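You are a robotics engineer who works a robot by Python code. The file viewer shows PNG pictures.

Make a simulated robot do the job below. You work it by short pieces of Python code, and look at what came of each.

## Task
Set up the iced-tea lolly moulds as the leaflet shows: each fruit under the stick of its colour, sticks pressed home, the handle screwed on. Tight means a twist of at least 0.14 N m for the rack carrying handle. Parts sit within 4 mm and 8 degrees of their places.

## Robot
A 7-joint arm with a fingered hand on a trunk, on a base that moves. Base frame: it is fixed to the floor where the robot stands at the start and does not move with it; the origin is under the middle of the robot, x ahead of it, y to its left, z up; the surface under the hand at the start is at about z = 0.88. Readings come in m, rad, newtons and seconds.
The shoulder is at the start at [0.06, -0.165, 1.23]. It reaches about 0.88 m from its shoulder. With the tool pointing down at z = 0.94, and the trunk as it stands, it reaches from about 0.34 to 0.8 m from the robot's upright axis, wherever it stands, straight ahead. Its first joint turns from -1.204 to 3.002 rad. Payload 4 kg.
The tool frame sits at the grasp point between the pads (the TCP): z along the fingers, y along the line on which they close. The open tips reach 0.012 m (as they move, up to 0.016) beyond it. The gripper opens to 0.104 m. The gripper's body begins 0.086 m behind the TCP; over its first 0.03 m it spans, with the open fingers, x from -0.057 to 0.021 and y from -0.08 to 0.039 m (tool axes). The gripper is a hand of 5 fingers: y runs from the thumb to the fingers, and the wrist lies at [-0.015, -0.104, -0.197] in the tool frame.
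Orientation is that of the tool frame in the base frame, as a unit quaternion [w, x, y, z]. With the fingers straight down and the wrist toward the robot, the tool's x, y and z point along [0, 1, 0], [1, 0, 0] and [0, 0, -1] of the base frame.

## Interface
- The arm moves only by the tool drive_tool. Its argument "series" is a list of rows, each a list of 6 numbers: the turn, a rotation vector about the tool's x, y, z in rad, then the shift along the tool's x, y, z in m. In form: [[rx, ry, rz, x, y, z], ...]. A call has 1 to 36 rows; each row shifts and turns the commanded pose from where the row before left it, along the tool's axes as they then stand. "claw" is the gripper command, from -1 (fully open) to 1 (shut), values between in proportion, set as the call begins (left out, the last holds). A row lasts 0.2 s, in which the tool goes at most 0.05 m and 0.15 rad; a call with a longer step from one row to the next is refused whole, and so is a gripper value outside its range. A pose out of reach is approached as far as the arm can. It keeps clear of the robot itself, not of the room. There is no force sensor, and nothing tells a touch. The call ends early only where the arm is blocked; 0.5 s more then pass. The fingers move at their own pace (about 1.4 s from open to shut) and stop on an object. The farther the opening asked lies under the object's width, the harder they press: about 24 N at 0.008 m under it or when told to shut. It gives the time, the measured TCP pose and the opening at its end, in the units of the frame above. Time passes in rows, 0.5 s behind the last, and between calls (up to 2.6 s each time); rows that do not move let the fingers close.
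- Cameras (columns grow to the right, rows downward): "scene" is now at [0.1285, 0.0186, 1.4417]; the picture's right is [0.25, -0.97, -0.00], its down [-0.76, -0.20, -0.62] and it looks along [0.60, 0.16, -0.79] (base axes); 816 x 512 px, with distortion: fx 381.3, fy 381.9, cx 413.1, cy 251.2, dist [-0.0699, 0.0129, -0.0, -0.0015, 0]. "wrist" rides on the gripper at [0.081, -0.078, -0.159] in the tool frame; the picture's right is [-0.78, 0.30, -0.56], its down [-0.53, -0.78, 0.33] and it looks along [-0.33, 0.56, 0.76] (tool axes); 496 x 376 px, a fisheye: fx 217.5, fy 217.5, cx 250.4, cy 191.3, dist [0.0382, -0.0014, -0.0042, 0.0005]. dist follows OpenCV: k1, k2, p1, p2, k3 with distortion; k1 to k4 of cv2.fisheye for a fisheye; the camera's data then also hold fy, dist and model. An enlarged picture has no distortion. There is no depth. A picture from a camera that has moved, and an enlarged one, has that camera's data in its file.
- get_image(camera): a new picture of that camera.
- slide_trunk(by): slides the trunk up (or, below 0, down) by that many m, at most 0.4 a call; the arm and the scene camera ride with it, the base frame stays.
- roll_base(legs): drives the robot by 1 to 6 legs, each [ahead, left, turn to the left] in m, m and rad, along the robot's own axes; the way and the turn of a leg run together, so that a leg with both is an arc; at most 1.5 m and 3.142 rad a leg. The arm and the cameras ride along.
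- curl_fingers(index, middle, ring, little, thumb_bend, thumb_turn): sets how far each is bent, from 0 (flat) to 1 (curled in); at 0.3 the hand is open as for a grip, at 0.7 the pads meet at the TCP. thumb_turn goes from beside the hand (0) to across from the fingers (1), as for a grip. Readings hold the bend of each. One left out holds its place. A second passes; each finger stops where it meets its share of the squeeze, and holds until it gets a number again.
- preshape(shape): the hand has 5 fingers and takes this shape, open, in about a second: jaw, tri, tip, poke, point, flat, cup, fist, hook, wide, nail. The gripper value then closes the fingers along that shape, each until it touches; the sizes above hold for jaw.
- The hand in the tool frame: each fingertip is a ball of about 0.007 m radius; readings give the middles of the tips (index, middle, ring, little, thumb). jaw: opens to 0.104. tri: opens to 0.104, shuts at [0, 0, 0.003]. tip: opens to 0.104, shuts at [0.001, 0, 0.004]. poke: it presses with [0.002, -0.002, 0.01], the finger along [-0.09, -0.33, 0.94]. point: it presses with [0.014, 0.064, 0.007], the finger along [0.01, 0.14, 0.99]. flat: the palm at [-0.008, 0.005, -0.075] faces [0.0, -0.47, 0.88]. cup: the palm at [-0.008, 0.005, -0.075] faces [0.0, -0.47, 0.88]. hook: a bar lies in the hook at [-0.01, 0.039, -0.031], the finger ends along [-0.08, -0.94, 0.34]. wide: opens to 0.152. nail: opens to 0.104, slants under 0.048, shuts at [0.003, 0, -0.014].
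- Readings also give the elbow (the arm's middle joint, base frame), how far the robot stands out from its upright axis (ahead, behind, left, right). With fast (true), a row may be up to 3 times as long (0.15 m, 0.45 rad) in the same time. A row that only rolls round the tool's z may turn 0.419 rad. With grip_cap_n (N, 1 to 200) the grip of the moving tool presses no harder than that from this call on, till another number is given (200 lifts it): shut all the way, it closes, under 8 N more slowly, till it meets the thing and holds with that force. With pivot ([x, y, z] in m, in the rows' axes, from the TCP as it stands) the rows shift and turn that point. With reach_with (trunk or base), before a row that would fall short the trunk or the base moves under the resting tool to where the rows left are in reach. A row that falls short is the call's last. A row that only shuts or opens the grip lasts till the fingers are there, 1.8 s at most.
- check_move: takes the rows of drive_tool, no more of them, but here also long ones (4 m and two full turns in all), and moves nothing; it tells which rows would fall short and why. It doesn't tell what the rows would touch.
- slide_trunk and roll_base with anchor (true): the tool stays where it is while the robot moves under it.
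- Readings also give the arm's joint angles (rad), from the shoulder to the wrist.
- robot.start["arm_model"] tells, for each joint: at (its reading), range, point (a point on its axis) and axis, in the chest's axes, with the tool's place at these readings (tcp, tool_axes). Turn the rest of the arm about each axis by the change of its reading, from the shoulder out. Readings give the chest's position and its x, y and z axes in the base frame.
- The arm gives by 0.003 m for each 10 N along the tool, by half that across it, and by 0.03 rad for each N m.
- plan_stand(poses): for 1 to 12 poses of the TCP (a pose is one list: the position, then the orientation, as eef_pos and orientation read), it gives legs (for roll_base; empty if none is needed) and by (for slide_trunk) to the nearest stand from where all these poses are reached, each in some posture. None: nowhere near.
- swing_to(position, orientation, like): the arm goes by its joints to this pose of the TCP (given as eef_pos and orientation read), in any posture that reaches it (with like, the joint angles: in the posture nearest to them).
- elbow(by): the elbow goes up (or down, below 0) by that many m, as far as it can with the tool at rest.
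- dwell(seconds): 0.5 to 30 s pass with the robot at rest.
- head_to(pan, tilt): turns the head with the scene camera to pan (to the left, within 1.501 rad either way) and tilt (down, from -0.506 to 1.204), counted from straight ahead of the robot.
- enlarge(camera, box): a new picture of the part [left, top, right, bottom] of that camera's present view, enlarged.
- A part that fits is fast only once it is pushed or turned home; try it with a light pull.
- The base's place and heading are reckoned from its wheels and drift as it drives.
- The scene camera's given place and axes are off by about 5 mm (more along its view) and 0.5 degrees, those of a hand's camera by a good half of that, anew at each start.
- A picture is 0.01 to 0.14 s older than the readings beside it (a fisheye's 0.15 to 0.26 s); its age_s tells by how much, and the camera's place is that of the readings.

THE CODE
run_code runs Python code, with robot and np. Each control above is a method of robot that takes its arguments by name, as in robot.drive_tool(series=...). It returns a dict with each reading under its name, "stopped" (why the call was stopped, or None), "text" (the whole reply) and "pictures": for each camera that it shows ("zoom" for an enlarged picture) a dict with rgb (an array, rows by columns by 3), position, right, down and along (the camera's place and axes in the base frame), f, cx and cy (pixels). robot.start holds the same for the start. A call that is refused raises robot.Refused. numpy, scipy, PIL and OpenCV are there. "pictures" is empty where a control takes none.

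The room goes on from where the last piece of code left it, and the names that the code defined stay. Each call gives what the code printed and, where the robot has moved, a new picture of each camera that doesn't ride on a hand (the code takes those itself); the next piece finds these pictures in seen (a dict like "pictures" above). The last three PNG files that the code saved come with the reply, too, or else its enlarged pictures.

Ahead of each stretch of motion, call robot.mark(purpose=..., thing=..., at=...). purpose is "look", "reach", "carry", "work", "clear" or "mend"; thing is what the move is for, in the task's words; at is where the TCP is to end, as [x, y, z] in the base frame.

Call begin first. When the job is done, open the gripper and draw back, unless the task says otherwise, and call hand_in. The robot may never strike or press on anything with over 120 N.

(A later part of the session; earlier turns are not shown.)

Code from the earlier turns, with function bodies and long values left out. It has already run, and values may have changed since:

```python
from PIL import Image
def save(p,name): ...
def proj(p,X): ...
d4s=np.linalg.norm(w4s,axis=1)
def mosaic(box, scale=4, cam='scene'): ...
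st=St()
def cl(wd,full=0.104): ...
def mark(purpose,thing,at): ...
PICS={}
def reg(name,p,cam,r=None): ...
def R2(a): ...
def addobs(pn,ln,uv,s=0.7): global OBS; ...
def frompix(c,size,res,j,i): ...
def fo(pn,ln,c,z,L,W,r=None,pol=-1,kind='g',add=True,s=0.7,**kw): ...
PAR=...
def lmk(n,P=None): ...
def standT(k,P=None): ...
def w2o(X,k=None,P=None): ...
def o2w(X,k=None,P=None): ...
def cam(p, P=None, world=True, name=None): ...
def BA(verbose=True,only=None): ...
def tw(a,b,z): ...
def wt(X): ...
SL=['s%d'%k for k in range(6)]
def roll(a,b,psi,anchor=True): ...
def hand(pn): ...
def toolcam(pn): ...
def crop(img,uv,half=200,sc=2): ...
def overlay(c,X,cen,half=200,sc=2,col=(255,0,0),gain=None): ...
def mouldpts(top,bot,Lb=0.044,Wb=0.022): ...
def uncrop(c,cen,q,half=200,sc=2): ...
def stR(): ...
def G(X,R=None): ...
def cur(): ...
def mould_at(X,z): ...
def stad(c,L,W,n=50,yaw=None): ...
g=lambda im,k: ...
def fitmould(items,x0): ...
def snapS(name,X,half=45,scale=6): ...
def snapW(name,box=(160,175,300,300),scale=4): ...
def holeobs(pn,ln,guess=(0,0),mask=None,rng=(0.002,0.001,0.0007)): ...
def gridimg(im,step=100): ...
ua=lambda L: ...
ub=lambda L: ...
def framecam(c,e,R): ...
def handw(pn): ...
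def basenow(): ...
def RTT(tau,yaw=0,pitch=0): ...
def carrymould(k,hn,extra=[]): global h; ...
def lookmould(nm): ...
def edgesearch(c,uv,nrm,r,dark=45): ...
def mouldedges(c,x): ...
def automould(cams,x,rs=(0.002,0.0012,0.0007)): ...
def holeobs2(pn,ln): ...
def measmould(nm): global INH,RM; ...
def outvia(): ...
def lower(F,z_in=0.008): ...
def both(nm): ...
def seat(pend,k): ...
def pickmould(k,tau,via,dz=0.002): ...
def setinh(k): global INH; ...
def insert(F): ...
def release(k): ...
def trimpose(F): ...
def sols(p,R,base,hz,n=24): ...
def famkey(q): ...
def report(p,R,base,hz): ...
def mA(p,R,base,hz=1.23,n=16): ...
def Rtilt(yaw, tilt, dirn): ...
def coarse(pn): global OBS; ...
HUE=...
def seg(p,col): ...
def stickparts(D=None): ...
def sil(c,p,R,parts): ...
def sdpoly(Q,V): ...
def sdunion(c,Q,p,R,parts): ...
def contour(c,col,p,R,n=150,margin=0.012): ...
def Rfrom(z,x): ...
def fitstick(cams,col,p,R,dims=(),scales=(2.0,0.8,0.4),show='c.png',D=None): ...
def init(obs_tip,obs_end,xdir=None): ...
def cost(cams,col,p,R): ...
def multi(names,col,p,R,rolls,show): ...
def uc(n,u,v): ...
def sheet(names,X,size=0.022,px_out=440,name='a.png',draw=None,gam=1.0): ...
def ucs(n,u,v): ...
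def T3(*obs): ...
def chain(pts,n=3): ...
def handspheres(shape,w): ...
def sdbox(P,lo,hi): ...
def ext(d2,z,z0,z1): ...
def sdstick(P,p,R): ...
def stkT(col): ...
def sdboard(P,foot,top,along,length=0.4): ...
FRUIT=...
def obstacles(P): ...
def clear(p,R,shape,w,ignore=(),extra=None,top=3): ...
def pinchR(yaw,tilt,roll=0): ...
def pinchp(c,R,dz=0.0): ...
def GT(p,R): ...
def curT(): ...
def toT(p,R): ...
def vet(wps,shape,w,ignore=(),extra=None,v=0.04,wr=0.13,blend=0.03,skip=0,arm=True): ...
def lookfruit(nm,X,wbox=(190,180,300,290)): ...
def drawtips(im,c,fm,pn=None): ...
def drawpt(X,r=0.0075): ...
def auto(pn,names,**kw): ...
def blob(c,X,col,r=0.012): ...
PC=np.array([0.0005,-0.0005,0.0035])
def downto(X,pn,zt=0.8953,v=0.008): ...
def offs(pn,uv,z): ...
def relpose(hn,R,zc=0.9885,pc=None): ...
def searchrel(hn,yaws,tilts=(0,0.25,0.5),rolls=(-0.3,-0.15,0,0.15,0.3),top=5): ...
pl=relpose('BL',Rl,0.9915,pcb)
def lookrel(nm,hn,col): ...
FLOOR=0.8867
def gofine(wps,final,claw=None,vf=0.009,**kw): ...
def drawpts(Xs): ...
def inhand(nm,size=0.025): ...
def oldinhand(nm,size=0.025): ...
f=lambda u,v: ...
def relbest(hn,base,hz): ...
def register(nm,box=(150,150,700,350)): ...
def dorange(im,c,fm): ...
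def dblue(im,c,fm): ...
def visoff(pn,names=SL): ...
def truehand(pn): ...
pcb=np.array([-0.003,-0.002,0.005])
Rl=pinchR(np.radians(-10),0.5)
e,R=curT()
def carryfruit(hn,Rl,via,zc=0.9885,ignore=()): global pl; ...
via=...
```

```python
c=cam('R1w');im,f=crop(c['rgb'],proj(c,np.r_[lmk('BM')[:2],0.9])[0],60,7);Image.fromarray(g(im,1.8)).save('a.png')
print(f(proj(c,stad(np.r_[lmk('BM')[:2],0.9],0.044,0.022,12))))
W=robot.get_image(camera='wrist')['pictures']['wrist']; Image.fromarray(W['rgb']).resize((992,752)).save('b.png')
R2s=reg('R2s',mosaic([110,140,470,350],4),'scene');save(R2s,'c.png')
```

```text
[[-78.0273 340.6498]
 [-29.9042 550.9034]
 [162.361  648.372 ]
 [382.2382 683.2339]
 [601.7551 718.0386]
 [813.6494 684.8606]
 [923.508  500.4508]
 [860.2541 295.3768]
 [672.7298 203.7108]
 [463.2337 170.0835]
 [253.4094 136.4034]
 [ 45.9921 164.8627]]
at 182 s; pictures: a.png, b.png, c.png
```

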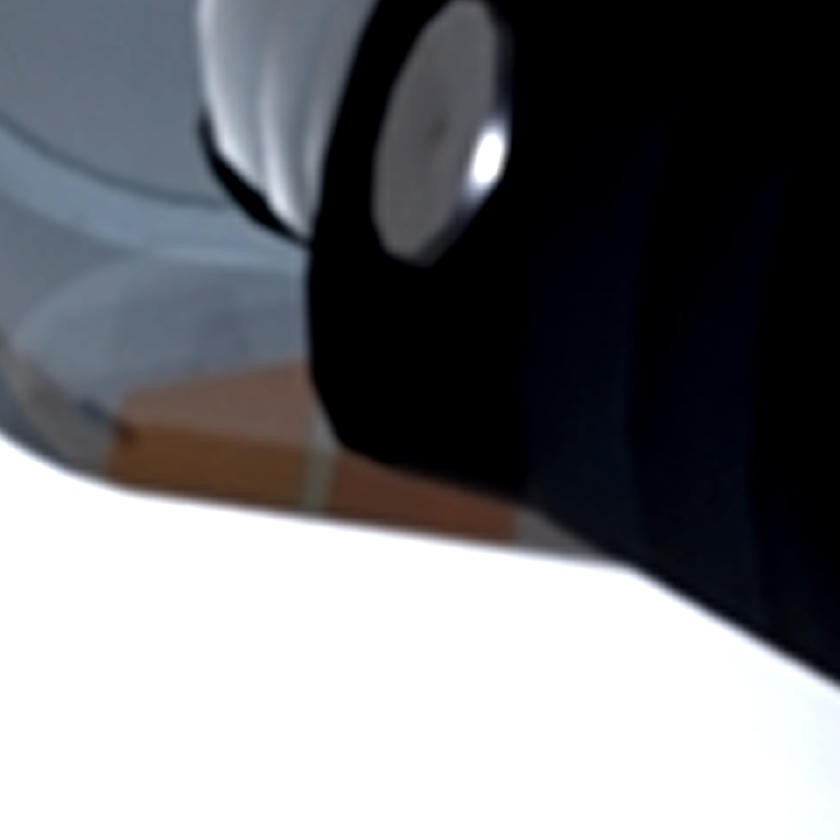

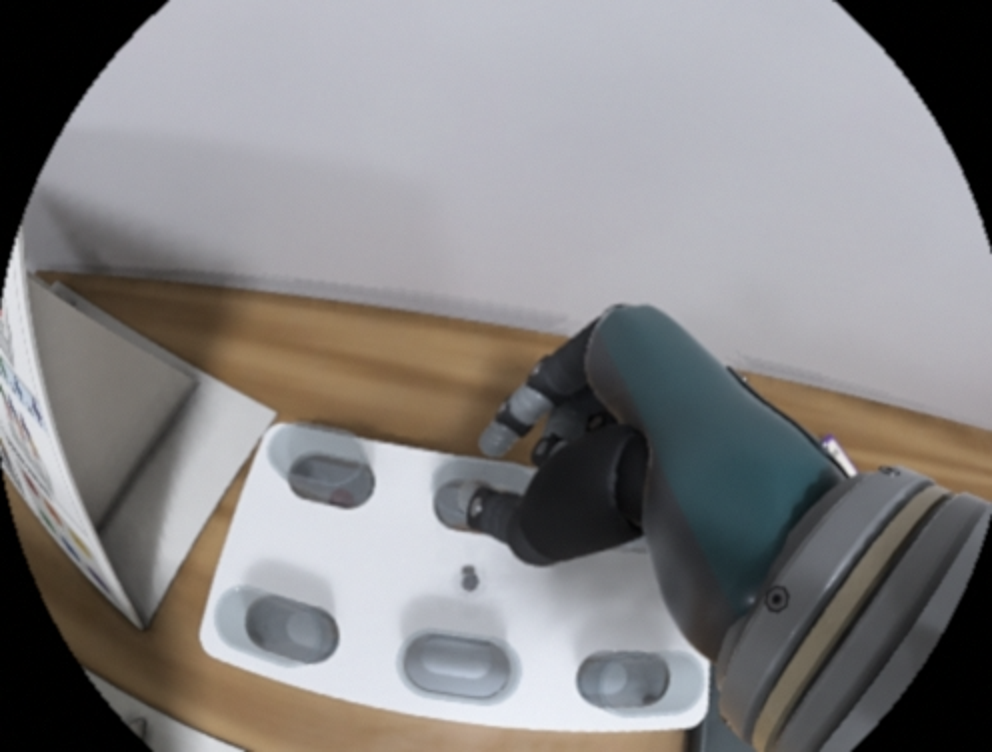

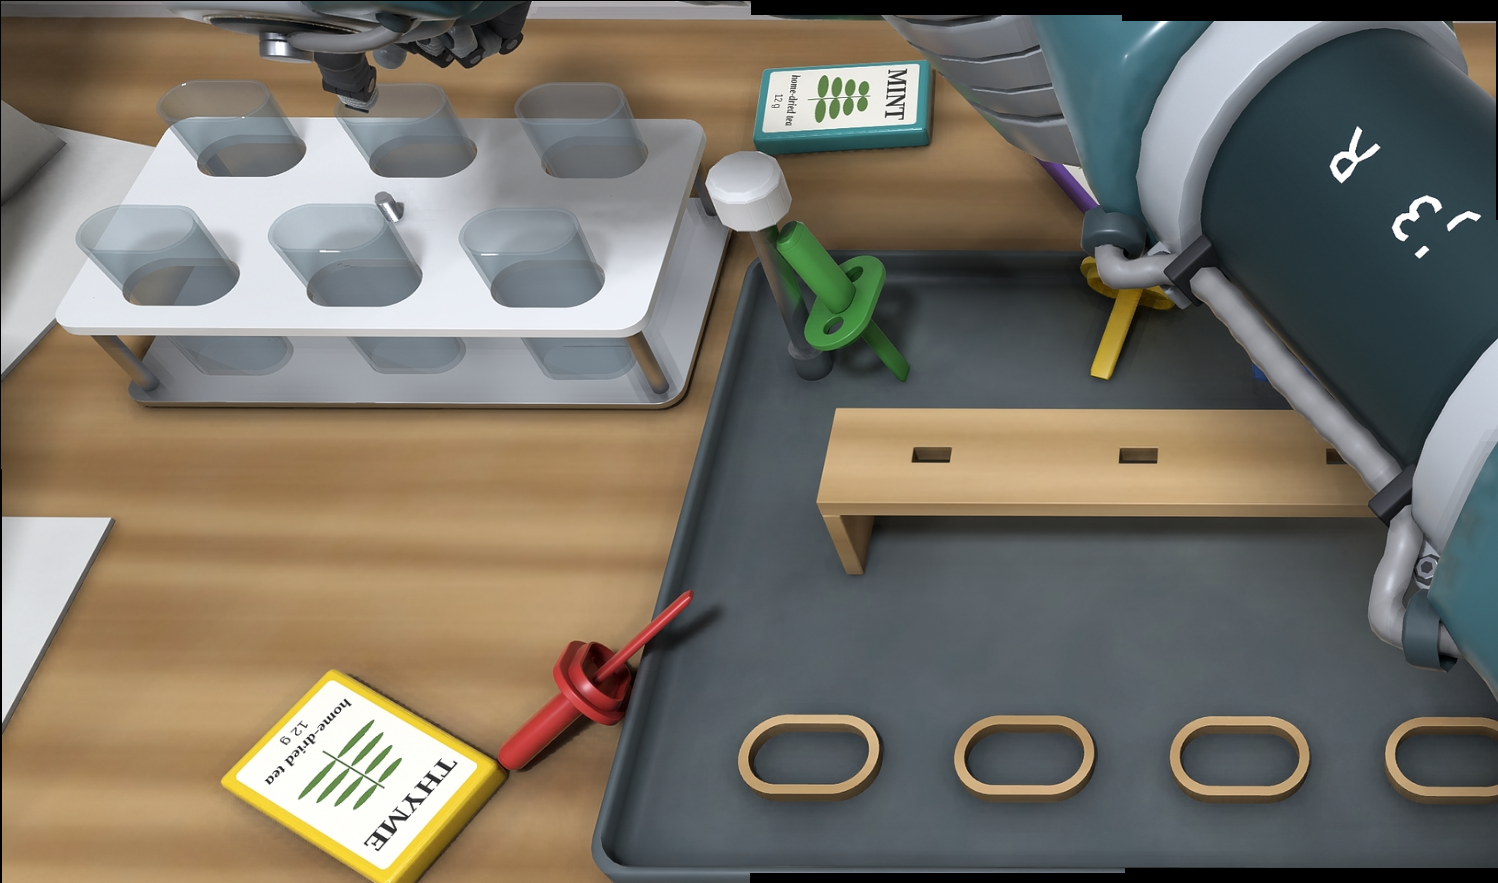

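```python
import inspect, time
p=robot.get_image(camera='scene')['pictures']['scene']
save(p,'s.png')
```

```text
save (p, name)
zoom (box, name, cam='scene')
ray (p, u, v)
onz (p, u, v, z)
proj (p, X)
tri (obs)
_ (q)
fk (q, full=False)
Rz (a)
Ry (a)
Rx (a)
ik (Tc, qi, it=80, qref=None)
toChest (p, R, base, hz=1.23)
rv (a, t)
sp1 (k, p, q)
dec3 (R, a, b, c)
wrapq (q)
ikall (T, n=48)
best (T, fam=True)
famA (q)
marg (p, R, base, hz, fam=<function famA at 0x7f586ee2b380>, n=24)
mosaic (box, scale=4, cam='scene')
q2R (q)
R2q (R)
meas (r=None)
upd (r, resync=False, show=True)
rows_from (poses, p, R)
path (wps, v=0.04, w=0.13, blend=0.03, p=None, R=None, ease=True)
drive (poses, claw=None, hold=0, **kw)
chk (wps, v=0.04, w=0.13, blend=0.03)
cl (wd, full=0.104)
grip (claw, cap=None)
mark (purpose, thing, at)
reg (name, p, cam, r=None)
rrect (L, W, r, n=80)
sdrr (P, L, W, r)
R2 (a)
ortho (p, c, z, size=(0.1, 0.1), res=0.00025, yaw=None)
chan (p, kind)
fitrr (p, c, z, yaw, L, W, r=None, pol=-1, kind='g', rng=(0.004, 0.002, 0.001), free=(1, 1, 1, 1, 1), n=100, mask=None, ridge=False, draw=None)
f (q)
addobs (pn, ln, uv, s=0.7)
frompix (c, size, res, j, i)
fo (pn, ln, c, z, L, W, r=None, pol=-1, kind='g', add=True, s=0.7, **kw)
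lmk (n, P=None)
standT (k, P=None)
w2o (X, k=None, P=None)
o2w (X, k=None, P=None)
cam (p, P=None, world=True, name=None)
BA (verbose=True, only=None)
tw (a, b, z)
wt (X)
auto (pn, names, **kw)
roll (a, b, psi, anchor=True)
hand (pn)
toolcam (pn)
crop (img, uv, half=200, sc=2)
overlay (c, X, cen, half=200, sc=2, col=(255, 0, 0), gain=None)
mouldpts (top, bot, Lb=0.044, Wb=0.022)
uncrop (c, cen, q, half=200, sc=2)
stR ()
G (X, R=None)
cur ()
mould_at (X, z)
stad (c, L, W, n=50, yaw=None)
g (im, k)
fitmould (items, x0)
ua (L)
ub (L)
snapS (name, X, half=45, scale=6)
snapW (name, box=(160, 175, 300, 300), scale=4)
holeobs (pn, ln, guess=(0, 0), mask=None, rng=(0.002, 0.001, 0.0007))
gridimg (im, step=100)
framecam (c, e, R)
handw (pn)
basenow ()
RTT (tau, yaw=0, pitch=0)
pickmould (k, tau, via, dz=0.002)
setinh (k)
carrymould (k, hn, extra=[])
lookmould (nm)
edgesearch (c, uv, nrm, r, dark=45)
mouldedges (c, x)
automould (cams, x, rs=(0.002, 0.0012, 0.0007))
holeobs2 (pn, ln)
measmould (nm)
lower (F, z_in=0.008)
outvia ()
both (nm)
seat (pend, k)
insert (F)
release (k)
trimpose (F)
sols (p, R, base, hz, n=24)
famkey (q)
report (p, R, base, hz)
mA (p, R, base, hz=1.23, n=16)
Rtilt (yaw, tilt, dirn)
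coarse (pn)
seg (p, col)
stickparts (D=None)
sil (c, p, R, parts)
sdpoly (Q, V)
sdunion (c, Q, p, R, parts)
contour (c, col, p, R, n=150, margin=0.012)
Rfrom (z, x)
fitstick (cams, col, p, R, dims=(), scales=(2.0, 0.8, 0.4), show='c.png', D=None)
init (obs_tip, obs_end, xdir=None)
cost (cams, col, p, R)
multi (names, col, p, R, rolls, show)
fm (q)
uc (n, u, v)
sheet (names, X, size=0.022, px_out=440, name='a.png', draw=None, gam=1.0)
ucs (n, u, v)
T3 (*obs)
chain (pts, n=3)
handspheres (shape, w)
sdbox (P, lo, hi)
ext (d2, z, z0, z1)
sdstick (P, p, R)
stkT (col)
sdboard (P, foot, top, along, length=0.4)
obstacles (P)
clear (p, R, shape, w, ignore=(), extra=None, top=3)
pinchR (yaw, tilt, roll=0)
pinchp (c, R, dz=0.0)
GT (p, R)
curT ()
toT (p, R)
vet (wps, shape, w, ignore=(), extra=None, v=0.04, wr=0.13, blend=0.03, skip=0, arm=True)
lookfruit (nm, X, wbox=(190, 180, 300, 290))
drawtips (im, c, fm, pn=None)
drawpt (X, r=0.0075)
_auto (pn, names, rng=(0.003, 0.0015, 0.001), quiet=False, mininl=0.85)
blob (c, X, col, r=0.012)
downto (X, pn, zt=0.8953, v=0.008)
offs (pn, uv, z)
relpose (hn, R, zc=0.9885, pc=None)
searchrel (hn, yaws, tilts=(0, 0.25, 0.5), rolls=(-0.3, -0.15, 0, 0.15, 0.3), top=5)
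lookrel (nm, hn, col)
gofine (wps, final, claw=None, vf=0.009, **kw)
drawpts (Xs)
inhand (nm, size=0.025)
oldinhand (nm, size=0.025)
carryfruit (hn, Rl, via, zc=0.9885, ignore=())
relbest (hn, base, hz)
register (nm, box=(150, 150, 700, 350))
dorange (im, c, fm)
dblue (im, c, fm)
visoff (pn, names=['s0', 's1', 's2', 's3', 's4', 's5'])
truehand (pn)
at 182 s; pictures: s.png
```

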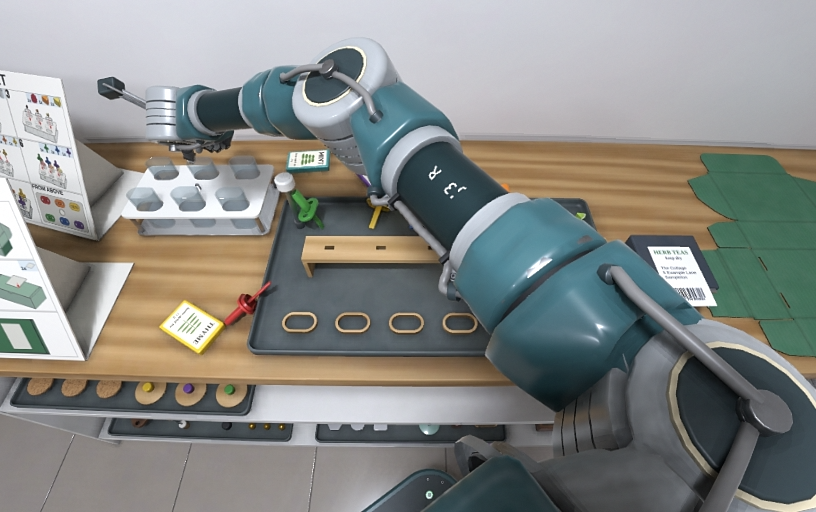

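```python
FRUIT.pop('orange',None)
for k,p in PICS.items(): print(k,p['cam'],p['stand'],p['rgb'].shape,wt(cam(k)['position']).round(3) , end=' | ')
print({k:v.round(4) for k,v in PAR.items() if not k.startswith('n_')})
```

```text
MS0 scene 0 (1130, 2845, 3) [0.13  0.    1.434] | MW0 wrist 0 (1107, 936, 3) [0.382 0.178 1.296] | MW1 wrist 0 (1165, 1033, 3) [0.352 0.264 1.177] | MS1 scene 0 (707, 2028, 3) [0.13  0.001 1.432] | G1 wrist 0 (509, 526, 3) [0.346 0.258 1.129] | MS2 scene 0 (517, 921, 3) [0.13  0.001 1.436] | G1b wrist 0 (773, 735, 3) [0.426 0.351 1.243] | MS3 scene 0 (1020, 1380, 3) [0.131 0.002 1.433] | G1c wrist 0 (733, 749, 3) [0.426 0.351 1.243] | A1 scene 1 (1260, 1713, 3) [0.094 0.361 1.436] | A1w wrist 1 (1256, 1020, 3) [0.428 0.341 1.243] | S0r scene 0 (512, 816, 3) [0.13  0.    1.434] | S1r scene 1 (512, 816, 3) [0.094 0.361 1.436] | B1 scene 1 (718, 1033, 3) [0.096 0.365 1.436] | B1w wrist 1 (683, 689, 3) [0.652 0.577 1.193] | B2 scene 1 (718, 1033, 3) [0.095 0.361 1.436] | B2w wrist 1 (683, 689, 3) [0.655 0.57  1.137] | B3 scene 1 (927, 1004, 3) [0.096 0.365 1.435] | B3w wrist 1 (686, 800, 3) [0.65  0.578 1.177] | C1 scene 1 (510, 816, 3) [0.096 0.364 1.438] | C1w wrist 1 (636, 749, 3) [0.633 0.469 1.098] | C2 scene 1 (510, 816, 3) [0.096 0.364 1.438] | C2w wrist 1 (636, 749, 3) [0.634 0.469 1.098] | C2b wrist 1 (744, 854, 3) [0.634 0.469 1.098] | C3 scene 1 (510, 816, 3) [0.096 0.364 1.438] | C3w wrist 1 (497, 543, 3) [0.643 0.478 1.087] | C4 scene 1 (510, 816, 3) [0.096 0.364 1.438] | C4w wrist 1 (551, 749, 3) [0.644 0.479 1.059] | D1w wrist 1 (567, 637, 3) [0.35  0.108 1.143] | D1 scene 1 (1260, 1713, 3) [0.092 0.36  1.433] | E1 scene 1 (510, 816, 3) [0.095 0.364 1.436] | E1w wrist 1 (631, 755, 3) [0.563 0.517 1.204] | E2w wrist 1 (503, 593, 3) [0.565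 0.514 1.189] | E2 scene 1 (510, 816, 3) [0.095 0.364 1.436] | E2r scene 1 (512, 816, 3) [0.095 0.364 1.436] | E2m scene 1 (639, 962, 3) [0.095 0.364 1.436] | E3 scene 1 (510, 816, 3) [0.095 0.364 1.436] | F1 scene 1 (510, 816, 3) [0.096 0.364 1.436] | F1w wrist 1 (631, 755, 3) [0.647 0.532 1.201] | F2 scene 1 (510, 816, 3) [0.096 0.364 1.436] | F2w wrist 1 (503, 593, 3) [0.651 0.533 1.188] | H0w wrist 1 (1116, 1067, 3) [0.354 0.003 1.122] | H1 scene 1 (510, 816, 3) [0.095 0.363 1.434] | H1w wrist 1 (631, 755, 3) [0.566 0.499 1.185] | H2 scene 1 (510, 816, 3) [0.094 0.363 1.434] | H2w wrist 1 (503, 593, 3) [0.572 0.503 1.124] | I0w wrist 1 (1116, 1067, 3) [ 0.352 -0.054  1.1  ] | I1 scene 1 (510, 816, 3) [0.096 0.364 1.433] | I1w wrist 1 (631, 755, 3) [0.651 0.532 1.158] | I2 scene 1 (510, 816, 3) [0.096 0.364 1.433] | I2w wrist 1 (503, 593, 3) [0.647 0.531 1.153] | I3 scene 1 (510, 816, 3) [0.096 0.364 1.433] | J1 scene 2 (821, 2246, 3) [0.152 0.102 1.436] | J1w wrist 2 (1365, 1307, 3) [0.472 0.088 1.226] | K0w wrist 2 (1034, 1123, 3) [ 0.352 -0.185  1.127] | K1 scene 2 (510, 816, 3) [0.154 0.105 1.435] | K1w wrist 2 (631, 755, 3) [0.568 0.403 1.192] | K2 scene 2 (510, 816, 3) [0.153 0.105 1.435] | K2w wrist 2 (503, 593, 3) [0.563 0.402 1.128] | K3 scene 2 (679, 876, 3) [0.154 0.105 1.435] | K4 scene 2 (510, 816, 3) [0.154 0.105 1.435] | L1 scene 2 (510, 816, 3) [0.153 0.103 1.433] | L1w wrist 2 (479, 480, 3) [0.505 0.103 1.097] | L2w wrist 2 (1427, 1153, 3) [0.506 0.102 1.097] | L3w wrist 2 (471, 472, 3) [0.518 0.105 1.073] | L4w wrist 2 (471, 472, 3) [0.516 0.104 1.074] | L5w wrist 2 (471, 472, 3) [0.503 0.102 1.107] | M1 scene 2 (510, 816, 3) [0.154 0.106 1.435] | M1w wrist 2 (534, 538, 3) [0.613 0.471 1.152] | M2w wrist 2 (594, 602, 3) [0.61  0.47  1.149] | M2 scene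 2 (510, 816, 3) [0.154 0.106 1.435] | N1 scene 2 (510, 816, 3) [0.153 0.102 1.432] | N1w wrist 2 (479, 480, 3) [0.676 0.064 1.061] | N2w wrist 2 (471, 472, 3) [0.674 0.063 1.099] | N3 scene 2 (510, 816, 3) [0.153 0.102 1.432] | N3w wrist 2 (481, 479, 3) [0.674 0.063 1.099] | N4 scene 2 (510, 816, 3) [0.154 0.103 1.432] | N4w wrist 2 (479, 480, 3) [0.775 0.044 1.052] | N5 scene 2 (510, 816, 3) [0.154 0.103 1.432] | N5w wrist 2 (479, 480, 3) [0.775 0.044 1.052] | N6w wrist 2 (467, 466, 3) [0.755 0.049 1.055] | N7w wrist 2 (467, 466, 3) [0.755 0.053 1.07 ] | N8w wrist 2 (467, 466, 3) [0.754 0.054 1.07 ] | O1 scene 2 (510, 816, 3) [0.154 0.105 1.435] | O1w wrist 2 (534, 538, 3) [0.662 0.378 1.168] | O2w wrist 2 (594, 602, 3) [0.658 0.379 1.165] | O2 scene 2 (510, 816, 3) [0.154 0.105 1.435] | P1 scene 3 (741, 2004, 3) [ 0.156 -0.012  1.468] | P1w wrist 3 (1444, 1290, 3) [0.656 0.007 1.24 ] | Q1w wrist 3 (857, 844, 3) [ 0.597 -0.291  1.085] | Q2w wrist 3 (720, 675, 3) [ 0.585 -0.289  1.071] | Q2 scene 3 (510, 816, 3) [ 0.156 -0.014  1.47 ] | Q3w wrist 3 (467, 466, 3) [ 0.586 -0.288  1.07 ] | Q4w wrist 3 (467, 466, 3) [ 0.603 -0.29   1.082] | Q5w wrist 3 (467, 466, 3) [ 0.603 -0.29   1.082] | R1 scene 3 (510, 816, 3) [ 0.157 -0.008  1.471] | R1w wrist 3 (534, 538, 3) [0.648 0.415 1.17 ] | R2s scene 3 (883, 1498, 3) [ 0.157 -0.008  1.471] | {'ms': array([ 0.0003,  0.0045,  0.0059,  0.0003,  0.0013, -0.0022]), 'mw': array([ 0.0021, -0.002 ,  0.0044, -0.0005, -0.0008, -0.0004]), 'rack': array([0.6124, 0.5015, 0.9424, 0.1411, 0.085 , 0.084 ]), 'slots': array([0.5124, 0.2082, 0.9443, 0.1429, 0.0881]), 'moulds': array([0.3922, 0.2354, 0.9763]), 'st1': array([ 0.0012, -0.0097, -0.0101]), 'st2': array([ 0.0026, -0.0098, -0.0159]), 'st3': array([ 0.0037, -0.0123, -0.0213])}
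at 182 s; pictures: none, as the robot has not moved
```

```python
Image.fromarray(PICS['P1']['rgb']).save('a.png')
Image.fromarray(PICS['P1w']['rgb']).save('b.png')
Image.fromarray(PICS['Q1w']['rgb']).save('c.png')
```

```text
at 182 s; pictures: b.png, c.png
```

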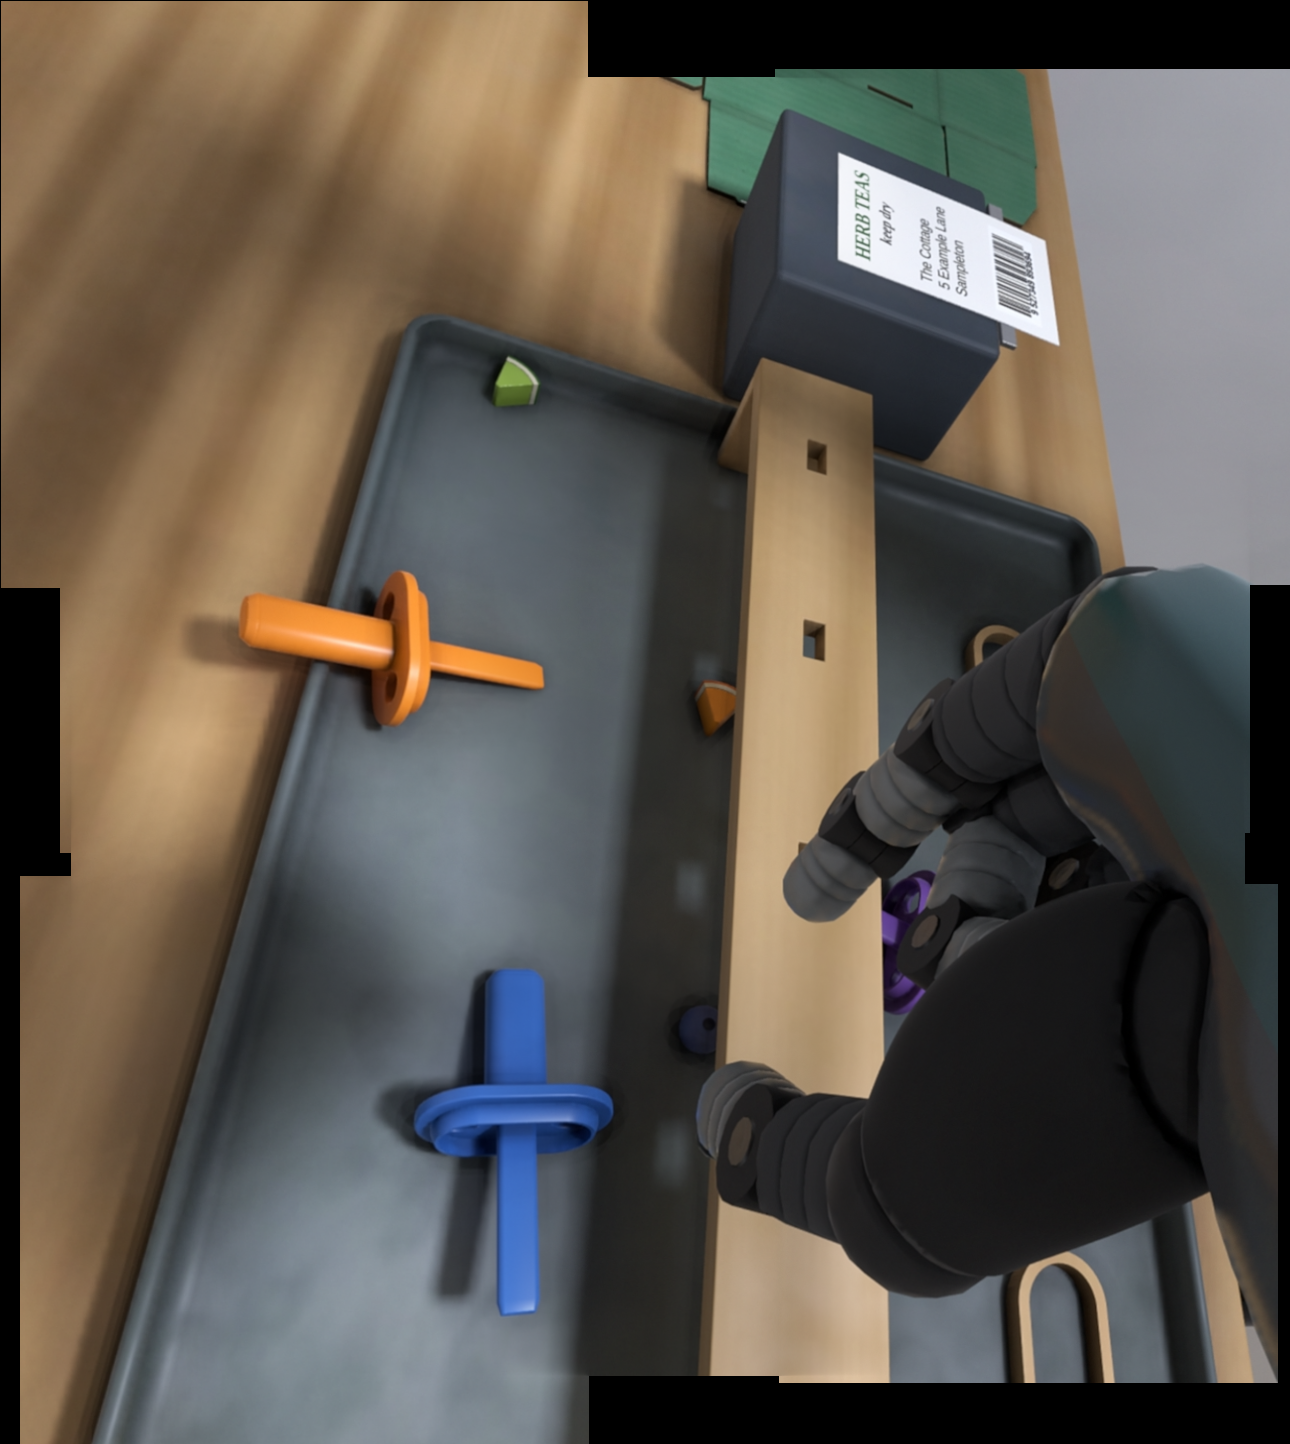

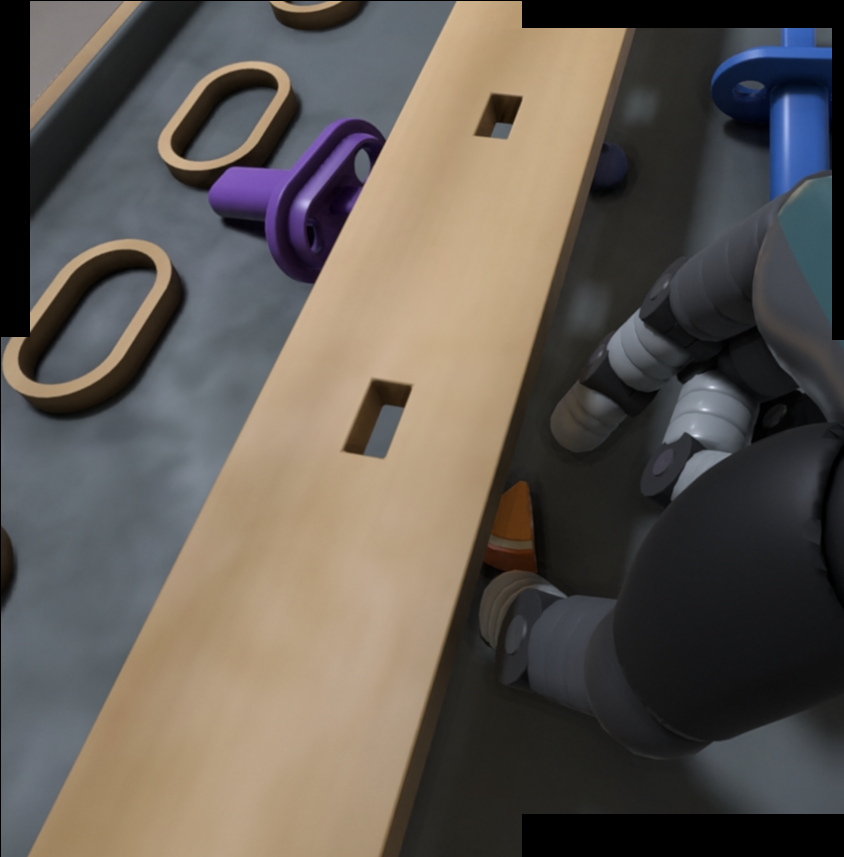

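```python
import itertools
print(robot.start['arm_model'])
c=FRUIT['blue'].copy()
res=[]
def pinchfl(c,R,w=0.016,zmin=0.0006):
    # TCP so that the pinch line passes over c with both tips just above the floor
    p=np.array(c)-R@PC
    S,N=handspheres('tip',w);k=S[:,2]>-0.001;P=S[k,:3]@R.T+p
    lift=max(0,(FLOOR+zmin-(P[:,2]-S[k,3])).max());return p+[0,0,lift],lift
for y in range(40,150,10):
  for t in range(25,60,5):
    for ro in range(-20,21,10):
        R=pinchR(np.radians(y),np.radians(t),np.radians(ro));p,l=pinchfl(c,R,0.022)
        o=clear(p,R,'tip',0.022,ignore=('blue fruit','tipfloor'),top=3)
        res.append((o[0][0],y,t,ro,round(l*1000,1),o))
res.sort(key=lambda r:-r[0])
for r in res[:15]: print(r)
```

```text
{'at': [1.95983, 0.09774, -1.56888, 1.92056, -1.82073, 1.63625, -1.32715], 'range': [[-1.15192, 2.96706], [-0.40143, 2.56563], [-2.56563, 2.56563], [0.03491, 2.51327], [-2.86234, 2.86234], [-2.00713, 2.00713], [-3.00197, 3.00197]], 'point': [[0.0569, -0.0942, 0.0001], [0.0569, -0.1642, 0.0002], [0.1507, -0.1741, 0.0389], [0.3715, -0.1774, 0.1301], [0.3657, -0.0732, 0.1278], [0.3154, 0.1375, 0.1073], [0.3487, 0.1375, 0.0635]], 'axis': [[0.0, -1.0, 0.0007], [0.3816, -0.0006, -0.9243], [0.9199, -0.0974, 0.3798], [-0.3817, -0.0013, 0.9243], [-0.2312, 0.9683, -0.0942], [-0.7727, -0.2415, -0.5871], [0.6051, -0.0006, -0.7962]], 'slides': [False, False, False, False, False, False, False], 'tcp': [0.4206, 0.1523, -0.0895], 'tool_axes': [[0.0, 1.0, -0.0007], [1.0, 0.0, 0.0041], [0.0041, -0.0007, -1.0]]}
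(2.4, 90, 40, -20, np.float64(5.6), [(2.4, 'blue stick', 'little'), (4.0, 'stand', 'index'), (11.1, 'floor', 'thumb')])
(1.3, 90, 35, -20, np.float64(5.9), [(1.3, 'stand', 'index'), (8.2, 'blue stick', 'little'), (12.0, 'floor', 'thumb')])
(0.9, 90, 35, -10, np.float64(3.3), [(0.9, 'stand', 'index'), (3.9, 'blue stick', 'little'), (13.8, 'floor', 'thumb')])
(0.5, 80, 40, -10, np.float64(3.2), [(0.5, 'stand', 'thumb'), (1.1, 'blue stick', 'little'), (11.7, 'floor', 'little')])
(-0.1, 80, 35, 0, np.float64(0.7), [(-0.1, 'stand', 'thumb'), (1.2, 'blue stick', 'little'), (14.1, 'floor', 'little')])
(-0.2, 80, 45, -20, np.float64(5.3), [(-0.2, 'stand', 'thumb'), (1.1, 'blue stick', 'little'), (7.7, 'floor', 'little')])
(-0.4, 100, 40, -20, np.float64(5.6), [(-0.4, 'blue stick', 'little'), (0.3, 'stand', 'index'), (11.1, 'floor', 'thumb')])
(-1.0, 80, 50, -20, np.float64(4.9), [(-1.0, 'blue stick', 'little'), (1.5, 'floor', 'little'), (3.3, 'stand', 'thumb')])
(-1.1, 80, 35, 10, np.float64(2.5), [(-1.1, 'blue stick', 'little'), (0.9, 'stand', 'thumb'), (13.9, 'floor', 'little')])
(-1.4, 70, 50, -10, np.float64(2.9), [(-1.4, 'blue stick', 'ring'), (-0.2, 'floor', 'little'), (0.2, 'stand', 'thumb')])
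(-1.7, 90, 30, -20, np.float64(6.1), [(-1.7, 'stand', 'index'), (12.7, 'floor', 'thumb'), (13.9, 'blue stick', 'little')])
(-1.7, 90, 35, 0, np.float64(0.7), [(-1.7, 'blue stick', 'little'), (1.0, 'stand', 'index'), (14.1, 'floor', 'little')])
(-1.7, 90, 40, -10, np.float64(3.2), [(-1.7, 'blue stick', 'little'), (3.9, 'stand', 'index'), (11.7, 'floor', 'little')])
(-2.0, 90, 30, -10, np.float64(3.4), [(-2.0, 'stand', 'index'), (7.5, 'blue stick', 'ring'), (14.6, 'floor', 'thumb')])
(-2.1, 70, 35, 10, np.float64(2.5), [(-2.1, 'stand', 'thumb'), (1.3, 'blue stick', 'ring'), (13.9, 'floor', 'little')])
at 182 s; pictures: none, as the robot has not moved
```

```python
res=[]
for y in np.arange(78,98,2.5):
  for t in np.arange(32,42,1.):
    for ro in (-8,-5,-2,0):
        R=pinchR(np.radians(y),np.radians(t),np.radians(ro));p,l=pinchfl(c,R,0.024)
        o=clear(p,R,'tip',0.024,ignore=('blue fruit','tipfloor'),top=2)
        res.append((o[0][0],y,t,ro,round(l*1000,1),o))
res.sort(key=lambda r:-r[0])
for ro in (-8,-5,-2,0):
    for r in [r for r in res if r[3]==ro][:3]: print(r)
B=basenow();hz=st.r['chest position'][2]
R=pinchR(np.radians(85),np.radians(36),np.radians(-5));p,l=pinchfl(c,R,0.024);print('blue',mA(p,R,B,hz))
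R=pinchR(np.radians(-90),np.radians(32));p,l=pinchfl(FRUIT['black'],R,0.024);print('black',mA(p,R,B,hz))
for t in (0,0.2,0.4):
    R=pinchR(np.radians(-5),t);p,l=pinchfl(FRUIT['lime'],R,0.024);print('lime',mA(p,R,B,hz),clear(p,R,'tip',0.026,ignore=('lime fruit','tipfloor')))
for hn in ('FM','FR','FL'):
    print(hn)
    for r in searchrel(hn,(-30,-10,10,25),top=3): print('  ',r)
```

```text
(2.4, np.float64(88.0), np.float64(36.0), -8, np.float64(2.9), [(2.4, 'blue stick', 'little'), (2.6, 'stand', 'index')])
(2.1, np.float64(88.0), np.float64(35.0), -8, np.float64(2.9), [(2.1, 'stand', 'index'), (3.5, 'blue stick', 'little')])
(2.0, np.float64(85.5), np.float64(37.0), -8, np.float64(2.9), [(2.0, 'blue stick', 'little'), (2.0, 'stand', 'thumb')])
(1.9, np.float64(88.0), np.float64(35.0), -5, np.float64(2.1), [(1.9, 'blue stick', 'little'), (2.2, 'stand', 'index')])
(1.6, np.float64(85.5), np.float64(35.0), -5, np.float64(2.1), [(1.6, 'stand', 'thumb'), (2.6, 'blue stick', 'little')])
(1.6, np.float64(88.0), np.float64(34.0), -5, np.float64(2.1), [(1.6, 'stand', 'index'), (3.0, 'blue stick', 'little')])
(1.8, np.float64(85.5), np.float64(34.0), -2, np.float64(1.2), [(1.8, 'stand', 'thumb'), (1.9, 'blue stick', 'little')])
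(1.2, np.float64(88.0), np.float64(34.0), -2, np.float64(1.2), [(1.2, 'blue stick', 'little'), (1.3, 'stand', 'index')])
(1.1, np.float64(85.5), np.float64(33.0), -2, np.float64(1.2), [(1.1, 'stand', 'thumb'), (3.0, 'blue stick', 'little')])
(1.7, np.float64(85.5), np.float64(33.0), 0, np.float64(0.7), [(1.7, 'blue stick', 'little'), (1.8, 'stand', 'thumb')])
(1.1, np.float64(85.5), np.float64(32.0), 0, np.float64(0.6), [(1.1, 'stand', 'thumb'), (2.8, 'blue stick', 'little')])
(1.0, np.float64(83.0), np.float64(34.0), 0, np.float64(0.7), [(1.0, 'stand', 'thumb'), (1.4, 'blue stick', 'little')])
blue (0.81, array([ 0.7835,  1.3022, -1.282 ,  1.3013, -0.6172,  1.1987,  2.0307]))
black (0.14, array([ 1.5133,  1.339 , -2.4218,  2.3102, -2.5577,  1.7471,  0.5025]))
lime (0.46, array([ 1.5556,  1.8622, -2.1057,  1.6932, -2.2807,  0.5479, -2.125 ])) [(4.2, 'rim', 'index'), (18.7, 'floor', 'thumb'), (19.9, 'printer', 'palm')]
lime (0.38, array([ 1.6565,  1.9171, -2.1845,  1.6087, -1.8806,  0.3873, -2.4611])) [(4.5, 'rim', 'index'), (11.6, 'printer', 'palm'), (18.3, 'floor', 'thumb')]
lime (0.7, array([ 1.0172,  1.819 , -1.8609,  1.5   ,  0.0292,  0.1626,  2.2457])) [(1.7, 'printer', 'palm'), (3.1, 'rim', 'index'), (17.2, 'floor', 'thumb')]
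FM
   (0.73, 25, 0.5, 0, [1.46, 0.33, -1.75, 1.05, -1.97, 0.61, -1.82], [(3.5, 'mould FM', 'thumb'), (31.8, 'rack', 'index')])
   (0.69, 10, 0.5, 0.15, [1.47, 0.28, -1.74, 1.0, -1.94, 0.75, -1.65], [(2.3, 'mould FM', 'index'), (26.1, 'mould FR', 'little')])
   (0.67, 25, 0.5, 0.15, [1.45, 0.27, -1.7, 0.86, -1.59, 0.69, -2.22], [(1.2, 'mould FM', 'index'), (30.3, 'rack', 'index')])
FR
   (0.89, 10, 0.5, 0.3, [1.25, 0.52, -1.29, 1.2, -1.97, 0.98, -1.94], [(-0.5, 'mould FR', 'index'), (29.2, 'mould BR', 'index')])
   (0.83, 25, 0.5, 0.15, [1.23, 0.54, -1.29, 1.23, -1.95, 0.88, -2.17], [(1.2, 'mould FR', 'index'), (34.5, 'mould BR', 'index')])
   (0.82, 25, 0.25, 0.15, [1.52, 0.45, -1.75, 1.18, -1.84, 0.9, -2.04], [(0.9, 'mould FR', 'index'), (35.3, 'mould BR', 'index')])
FL
   (0.44, 25, 0.5, -0.15, [1.41, 0.04, -1.73, 0.69, -2.16, 0.56, -1.7], [(1.2, 'mould FL', 'thumb'), (28.9, 'mould FM', 'little')])
   (0.41, 25, 0.5, -0.3, [1.53, 0.01, -2.13, 0.82, -2.42, 0.52, -1.05], [(-1.0, 'mould FL', 'thumb'), (26.0, 'mould FM', 'little')])
   (0.38, 10, 0.5, -0.15, [1.41, -0.03, -1.74, 0.7, -2.39, 0.78, -1.3], [(2.0, 'mould FL', 'thumb'), (24.3, 'mould FM', 'little')])
at 182 s; pictures: none, as the robot has not moved
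```

```python
Rg=pinchR(np.radians(86),np.radians(34),np.radians(-2));pg,l=pinchfl(FRUIT['blue'],Rg,0.024)
p0,R0=curT()
pre=pg-Rg[:,2]*0.028
wps=[GT(p0+[0,0,0.04],R0),GT([0.68,0.30,1.065],pinchR(np.radians(-70),0.35)),GT([0.65,0.13,1.07],pinchR(np.radians(-160),0.2)),GT([0.63,-0.03,1.04],pinchR(np.radians(-245),0.45)),GT(pg-Rg[:,2]*0.085,Rg),GT(pg-Rg[:,2]*0.05,Rg)]
ok=vet(wps+[GT(pre,Rg)],'tip',0.024,ignore=('tipfloor',),wr=0.145,v=0.045,skip=1)
print(ok)
```

```text
36 rows; least clearances [((4.8, 'stand', 'thumb'), 35), ((9.2, 'stand', 'thumb'), 34), ((35.4, 'stand', 'thumb'), 33)]
would fall short: row 16, 17, 19, 20, 21, 22, 23, 24, 25, 26, 27, 28, 29, 30, 31, 32, 33, 34, 35 (row 16: joint 3, 6 at its end (1 is at the shoulder); short by 0.015 m and 0.14 rad; another posture of the arm reaches the last pose; with reach_with the robot looks for a place from which the rows are in reach)

False
at 182 s; pictures: scene
```

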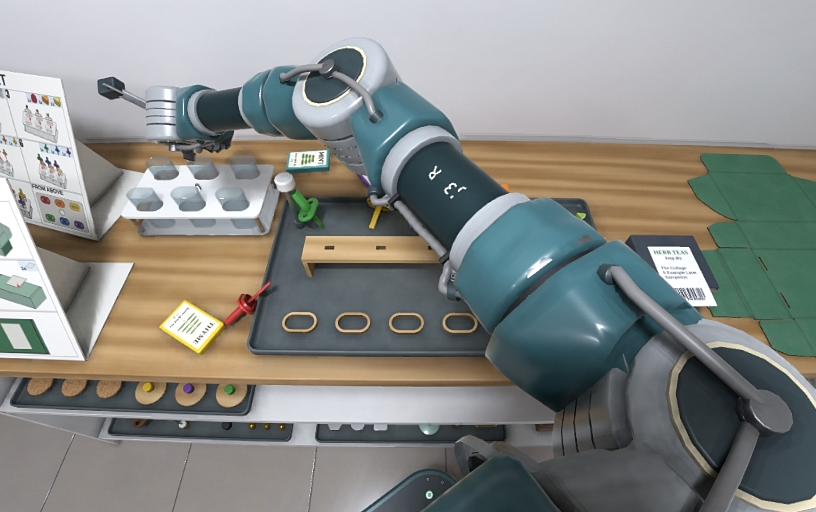

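```python
def bestvia(yaw,As,Bs,Zs,tilts=(0,0.3,0.5),rolls=(0,0.25,0.5),top=3):
    res=[]
    for a,b,z,t,ro in itertools.product(As,Bs,Zs,tilts,rolls):
        R=pinchR(np.radians(yaw),t,ro);m,q=mA([a,b,z],R,basenow(),st.r['chest position'][2],10)
        if m>0: res.append((m,a,b,z,t,ro,q.round(2).tolist()))
    res.sort(key=lambda r:-r[0]);return res[:top]
for yaw,As,Bs in ((-70,(0.62,0.68),(0.22,0.3)),(-130,(0.58,0.64),(0.1,0.18)),(-190,(0.58,0.62),(0.0,0.08)),(-240,(0.6,0.63),(-0.04,))):
    print(yaw)
    for r in bestvia(yaw,As,Bs,(1.05,)): print('  ',r)
```

```text
-70
   (0.65, 0.68, 0.22, 1.05, 0.5, 0.5, [1.64, 0.65, -1.78, 1.52, -2.03, 1.35, -0.32])
   (0.65, 0.68, 0.3, 1.05, 0.5, 0.5, [1.6, 0.41, -1.74, 1.24, -2.01, 1.36, -0.36])
   (0.59, 0.62, 0.22, 1.05, 0.5, 0.5, [1.69, 0.65, -1.83, 1.72, -2.03, 1.41, -0.14])
-130
   (0.42, 0.58, 0.1, 1.05, 0, 0.5, [1.73, 0.85, -1.78, 1.71, -1.4, 1.59, 0.57])
   (0.41, 0.58, 0.18, 1.05, 0, 0.5, [1.69, 0.62, -1.74, 1.49, -1.39, 1.6, 0.59])
   (0.37, 0.64, 0.1, 1.05, 0, 0.5, [1.67, 0.81, -1.72, 1.47, -1.44, 1.64, 0.39])
-190
   (0.53, 0.58, 0.08, 1.05, 0, 0.5, [1.72, 0.88, -1.78, 1.69, -1.34, 1.47, 1.56])
   (0.52, 0.58, 0.0, 1.05, 0, 0.5, [1.78, 1.11, -1.83, 1.83, -1.35, 1.49, 1.48])
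   (0.49, 0.62, 0.08, 1.05, 0, 0.5, [1.68, 0.85, -1.73, 1.53, -1.35, 1.52, 1.44])
-240
   (0.7, 0.6, -0.04, 1.05, 0, 0, [1.58, 1.33, -1.66, 1.59, -0.94, 1.31, 1.8])
   (0.67, 0.6, -0.04, 1.05, 0, 0.25, [1.7, 1.28, -1.75, 1.69, -1.18, 1.34, 2.0])
   (0.64, 0.63, -0.04, 1.05, 0, 0, [1.53, 1.27, -1.59, 1.44, -0.94, 1.37, 1.75])
at 182 s; pictures: none, as the robot has not moved
```

```python
wps=[GT(p0+[0,0,0.04],R0),GT([0.67,0.28,1.06],pinchR(np.radians(-70),0.4,0.4)),GT([0.62,0.16,1.06],pinchR(np.radians(-130),0.1,0.5)),GT([0.6,0.06,1.055],pinchR(np.radians(-190),0.05,0.45)),GT([0.61,-0.04,1.03],pinchR(np.radians(-245),0.3,0.15)),GT(pg-Rg[:,2]*0.085,Rg),GT(pg-Rg[:,2]*0.05,Rg)]
ok=vet(wps+[GT(pre,Rg)],'tip',0.024,ignore=('tipfloor',),wr=0.145,v=0.045,skip=1)
if ok:
    mark('reach','blueberry',GT(pg,Rg)[0])
    gofine(wps,[GT(pre,Rg)],claw=cl(0.024),w=0.145,v=0.045)
    Xb=tw(*FRUIT['blue'])
    lookfruit('S1',Xb,(170,170,310,300))
    Image.fromarray(sheet(('S1','S1w'),Xb,0.045,800,draw=drawpt(Xb,0.008),gam=0.7)).save('a.png')
    print(st.r['fingertips'])
```

```text
37 rows; least clearances [((4.8, 'stand', 'thumb'), 36), ((9.2, 'stand', 'thumb'), 35), ((25.1, 'handle', 'index'), 11)]
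every row is in reach

t 189.8 pos [ 0.5855 -0.026   0.9402] err mm [-2.6 -2.4  0.4] rot [ 0.001  0.005 -0.002] w 0.0272 q [1.36, 1.323, -1.864, 1.318, -0.543, 1.222, 2.032]  
t 191.0 pos [ 0.5758 -0.025   0.9214] err mm [-0.  -1.6 -0.2] rot [ 0.001  0.005 -0.002] w 0.0272 q [1.316, 1.316, -1.871, 1.335, -0.527, 1.175, 2.0]  
[[0.0004, 0.0189, 0.0044], [-0.0084, -0.0048, -0.0464], [-0.0254, -0.007, -0.055], [-0.0373, -0.0076, -0.0614], [-0.0004, -0.0203, 0.0036]]
at 191 s; pictures: scene, a.png
```

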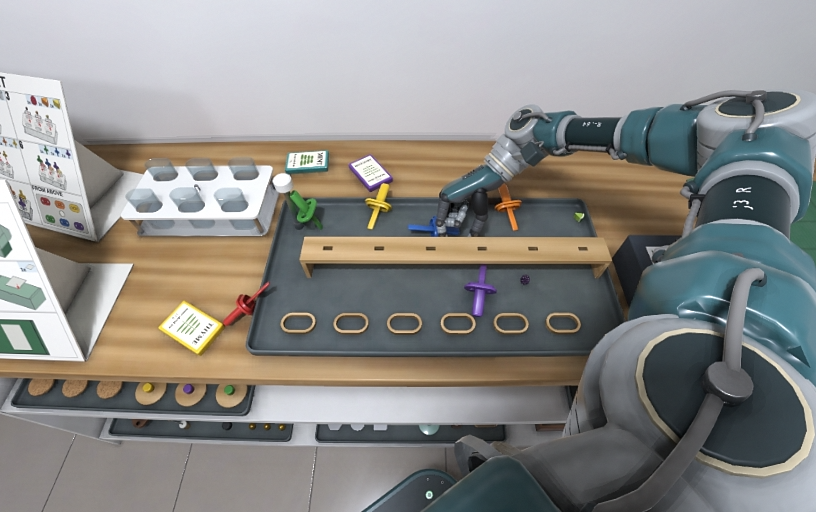

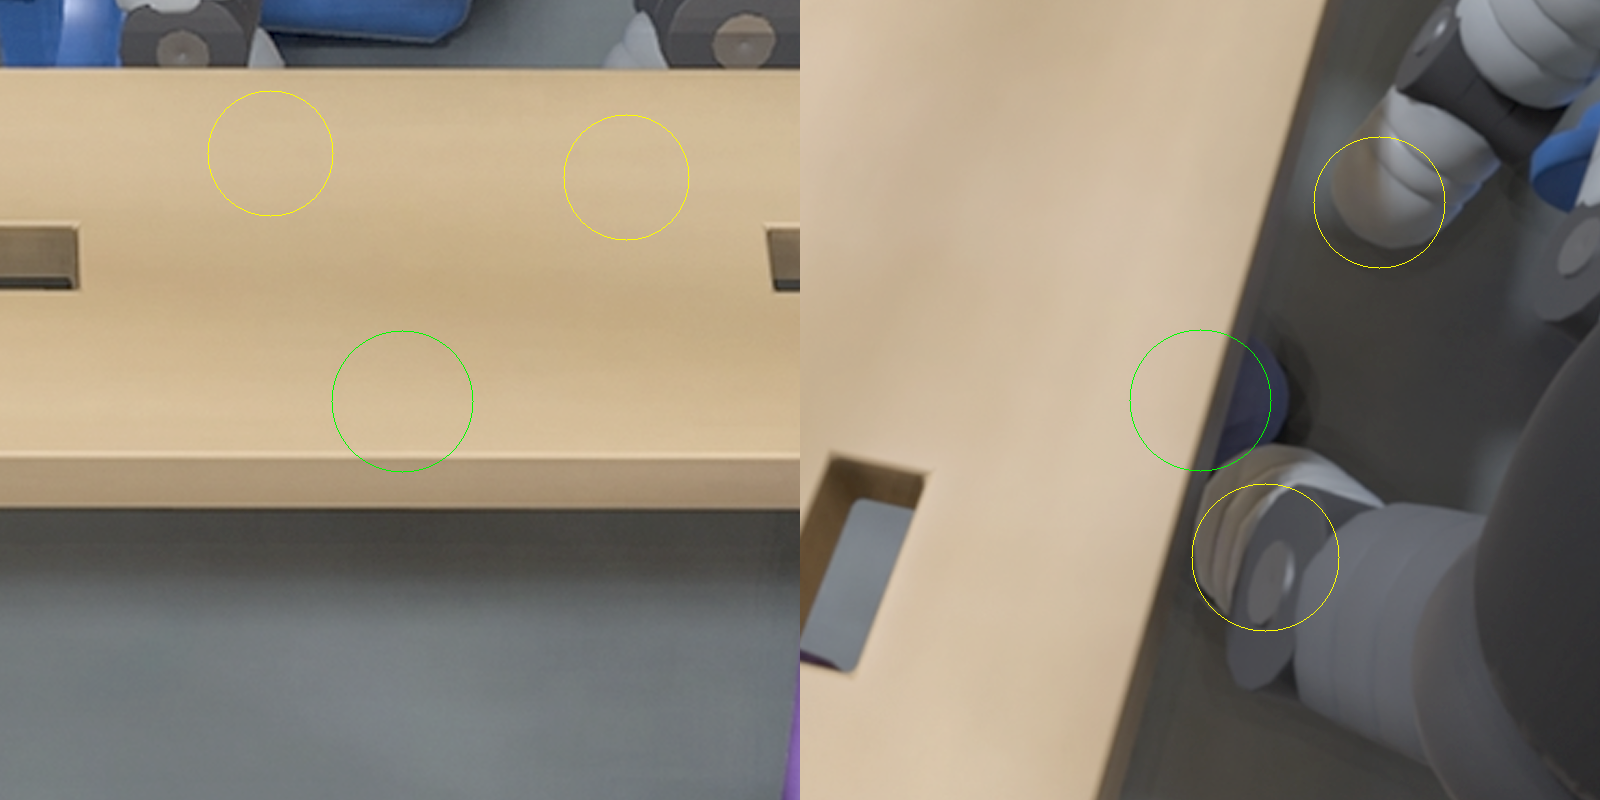

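```python
snapW('S1x',(110,110,330,320),4)
print(auto('S1x',SL))
Image.fromarray(PICS['S1x']['rgb']).save('a.png')
try:
    e,R=truehand('S1x');print('true',wt(e),'cmd',curT()[0],'handw',wt(handw('S1x')[0]),'vis',wt(visoff('S1x'))*1000)
except Exception as ex: print(ex)
```

```text
S1x s1 [1.1 0.8] [1.7129 0.0159 0.0083] 1.0 
S1x s2 [1.1 1.4] [1.7167 0.0162 0.0084] 1.0 
S1x s3 [1.  1.7] [1.7127 0.0162 0.0084] 1.0 
['s1', 's2', 's3']
true [ 0.5709 -0.0908  0.9208] cmd [ 0.5716 -0.0907  0.9216] handw [ 0.5721 -0.0897  0.9208] vis [-1.2347 -1.1569  0.    ]
at 191 s; pictures: a.png
```

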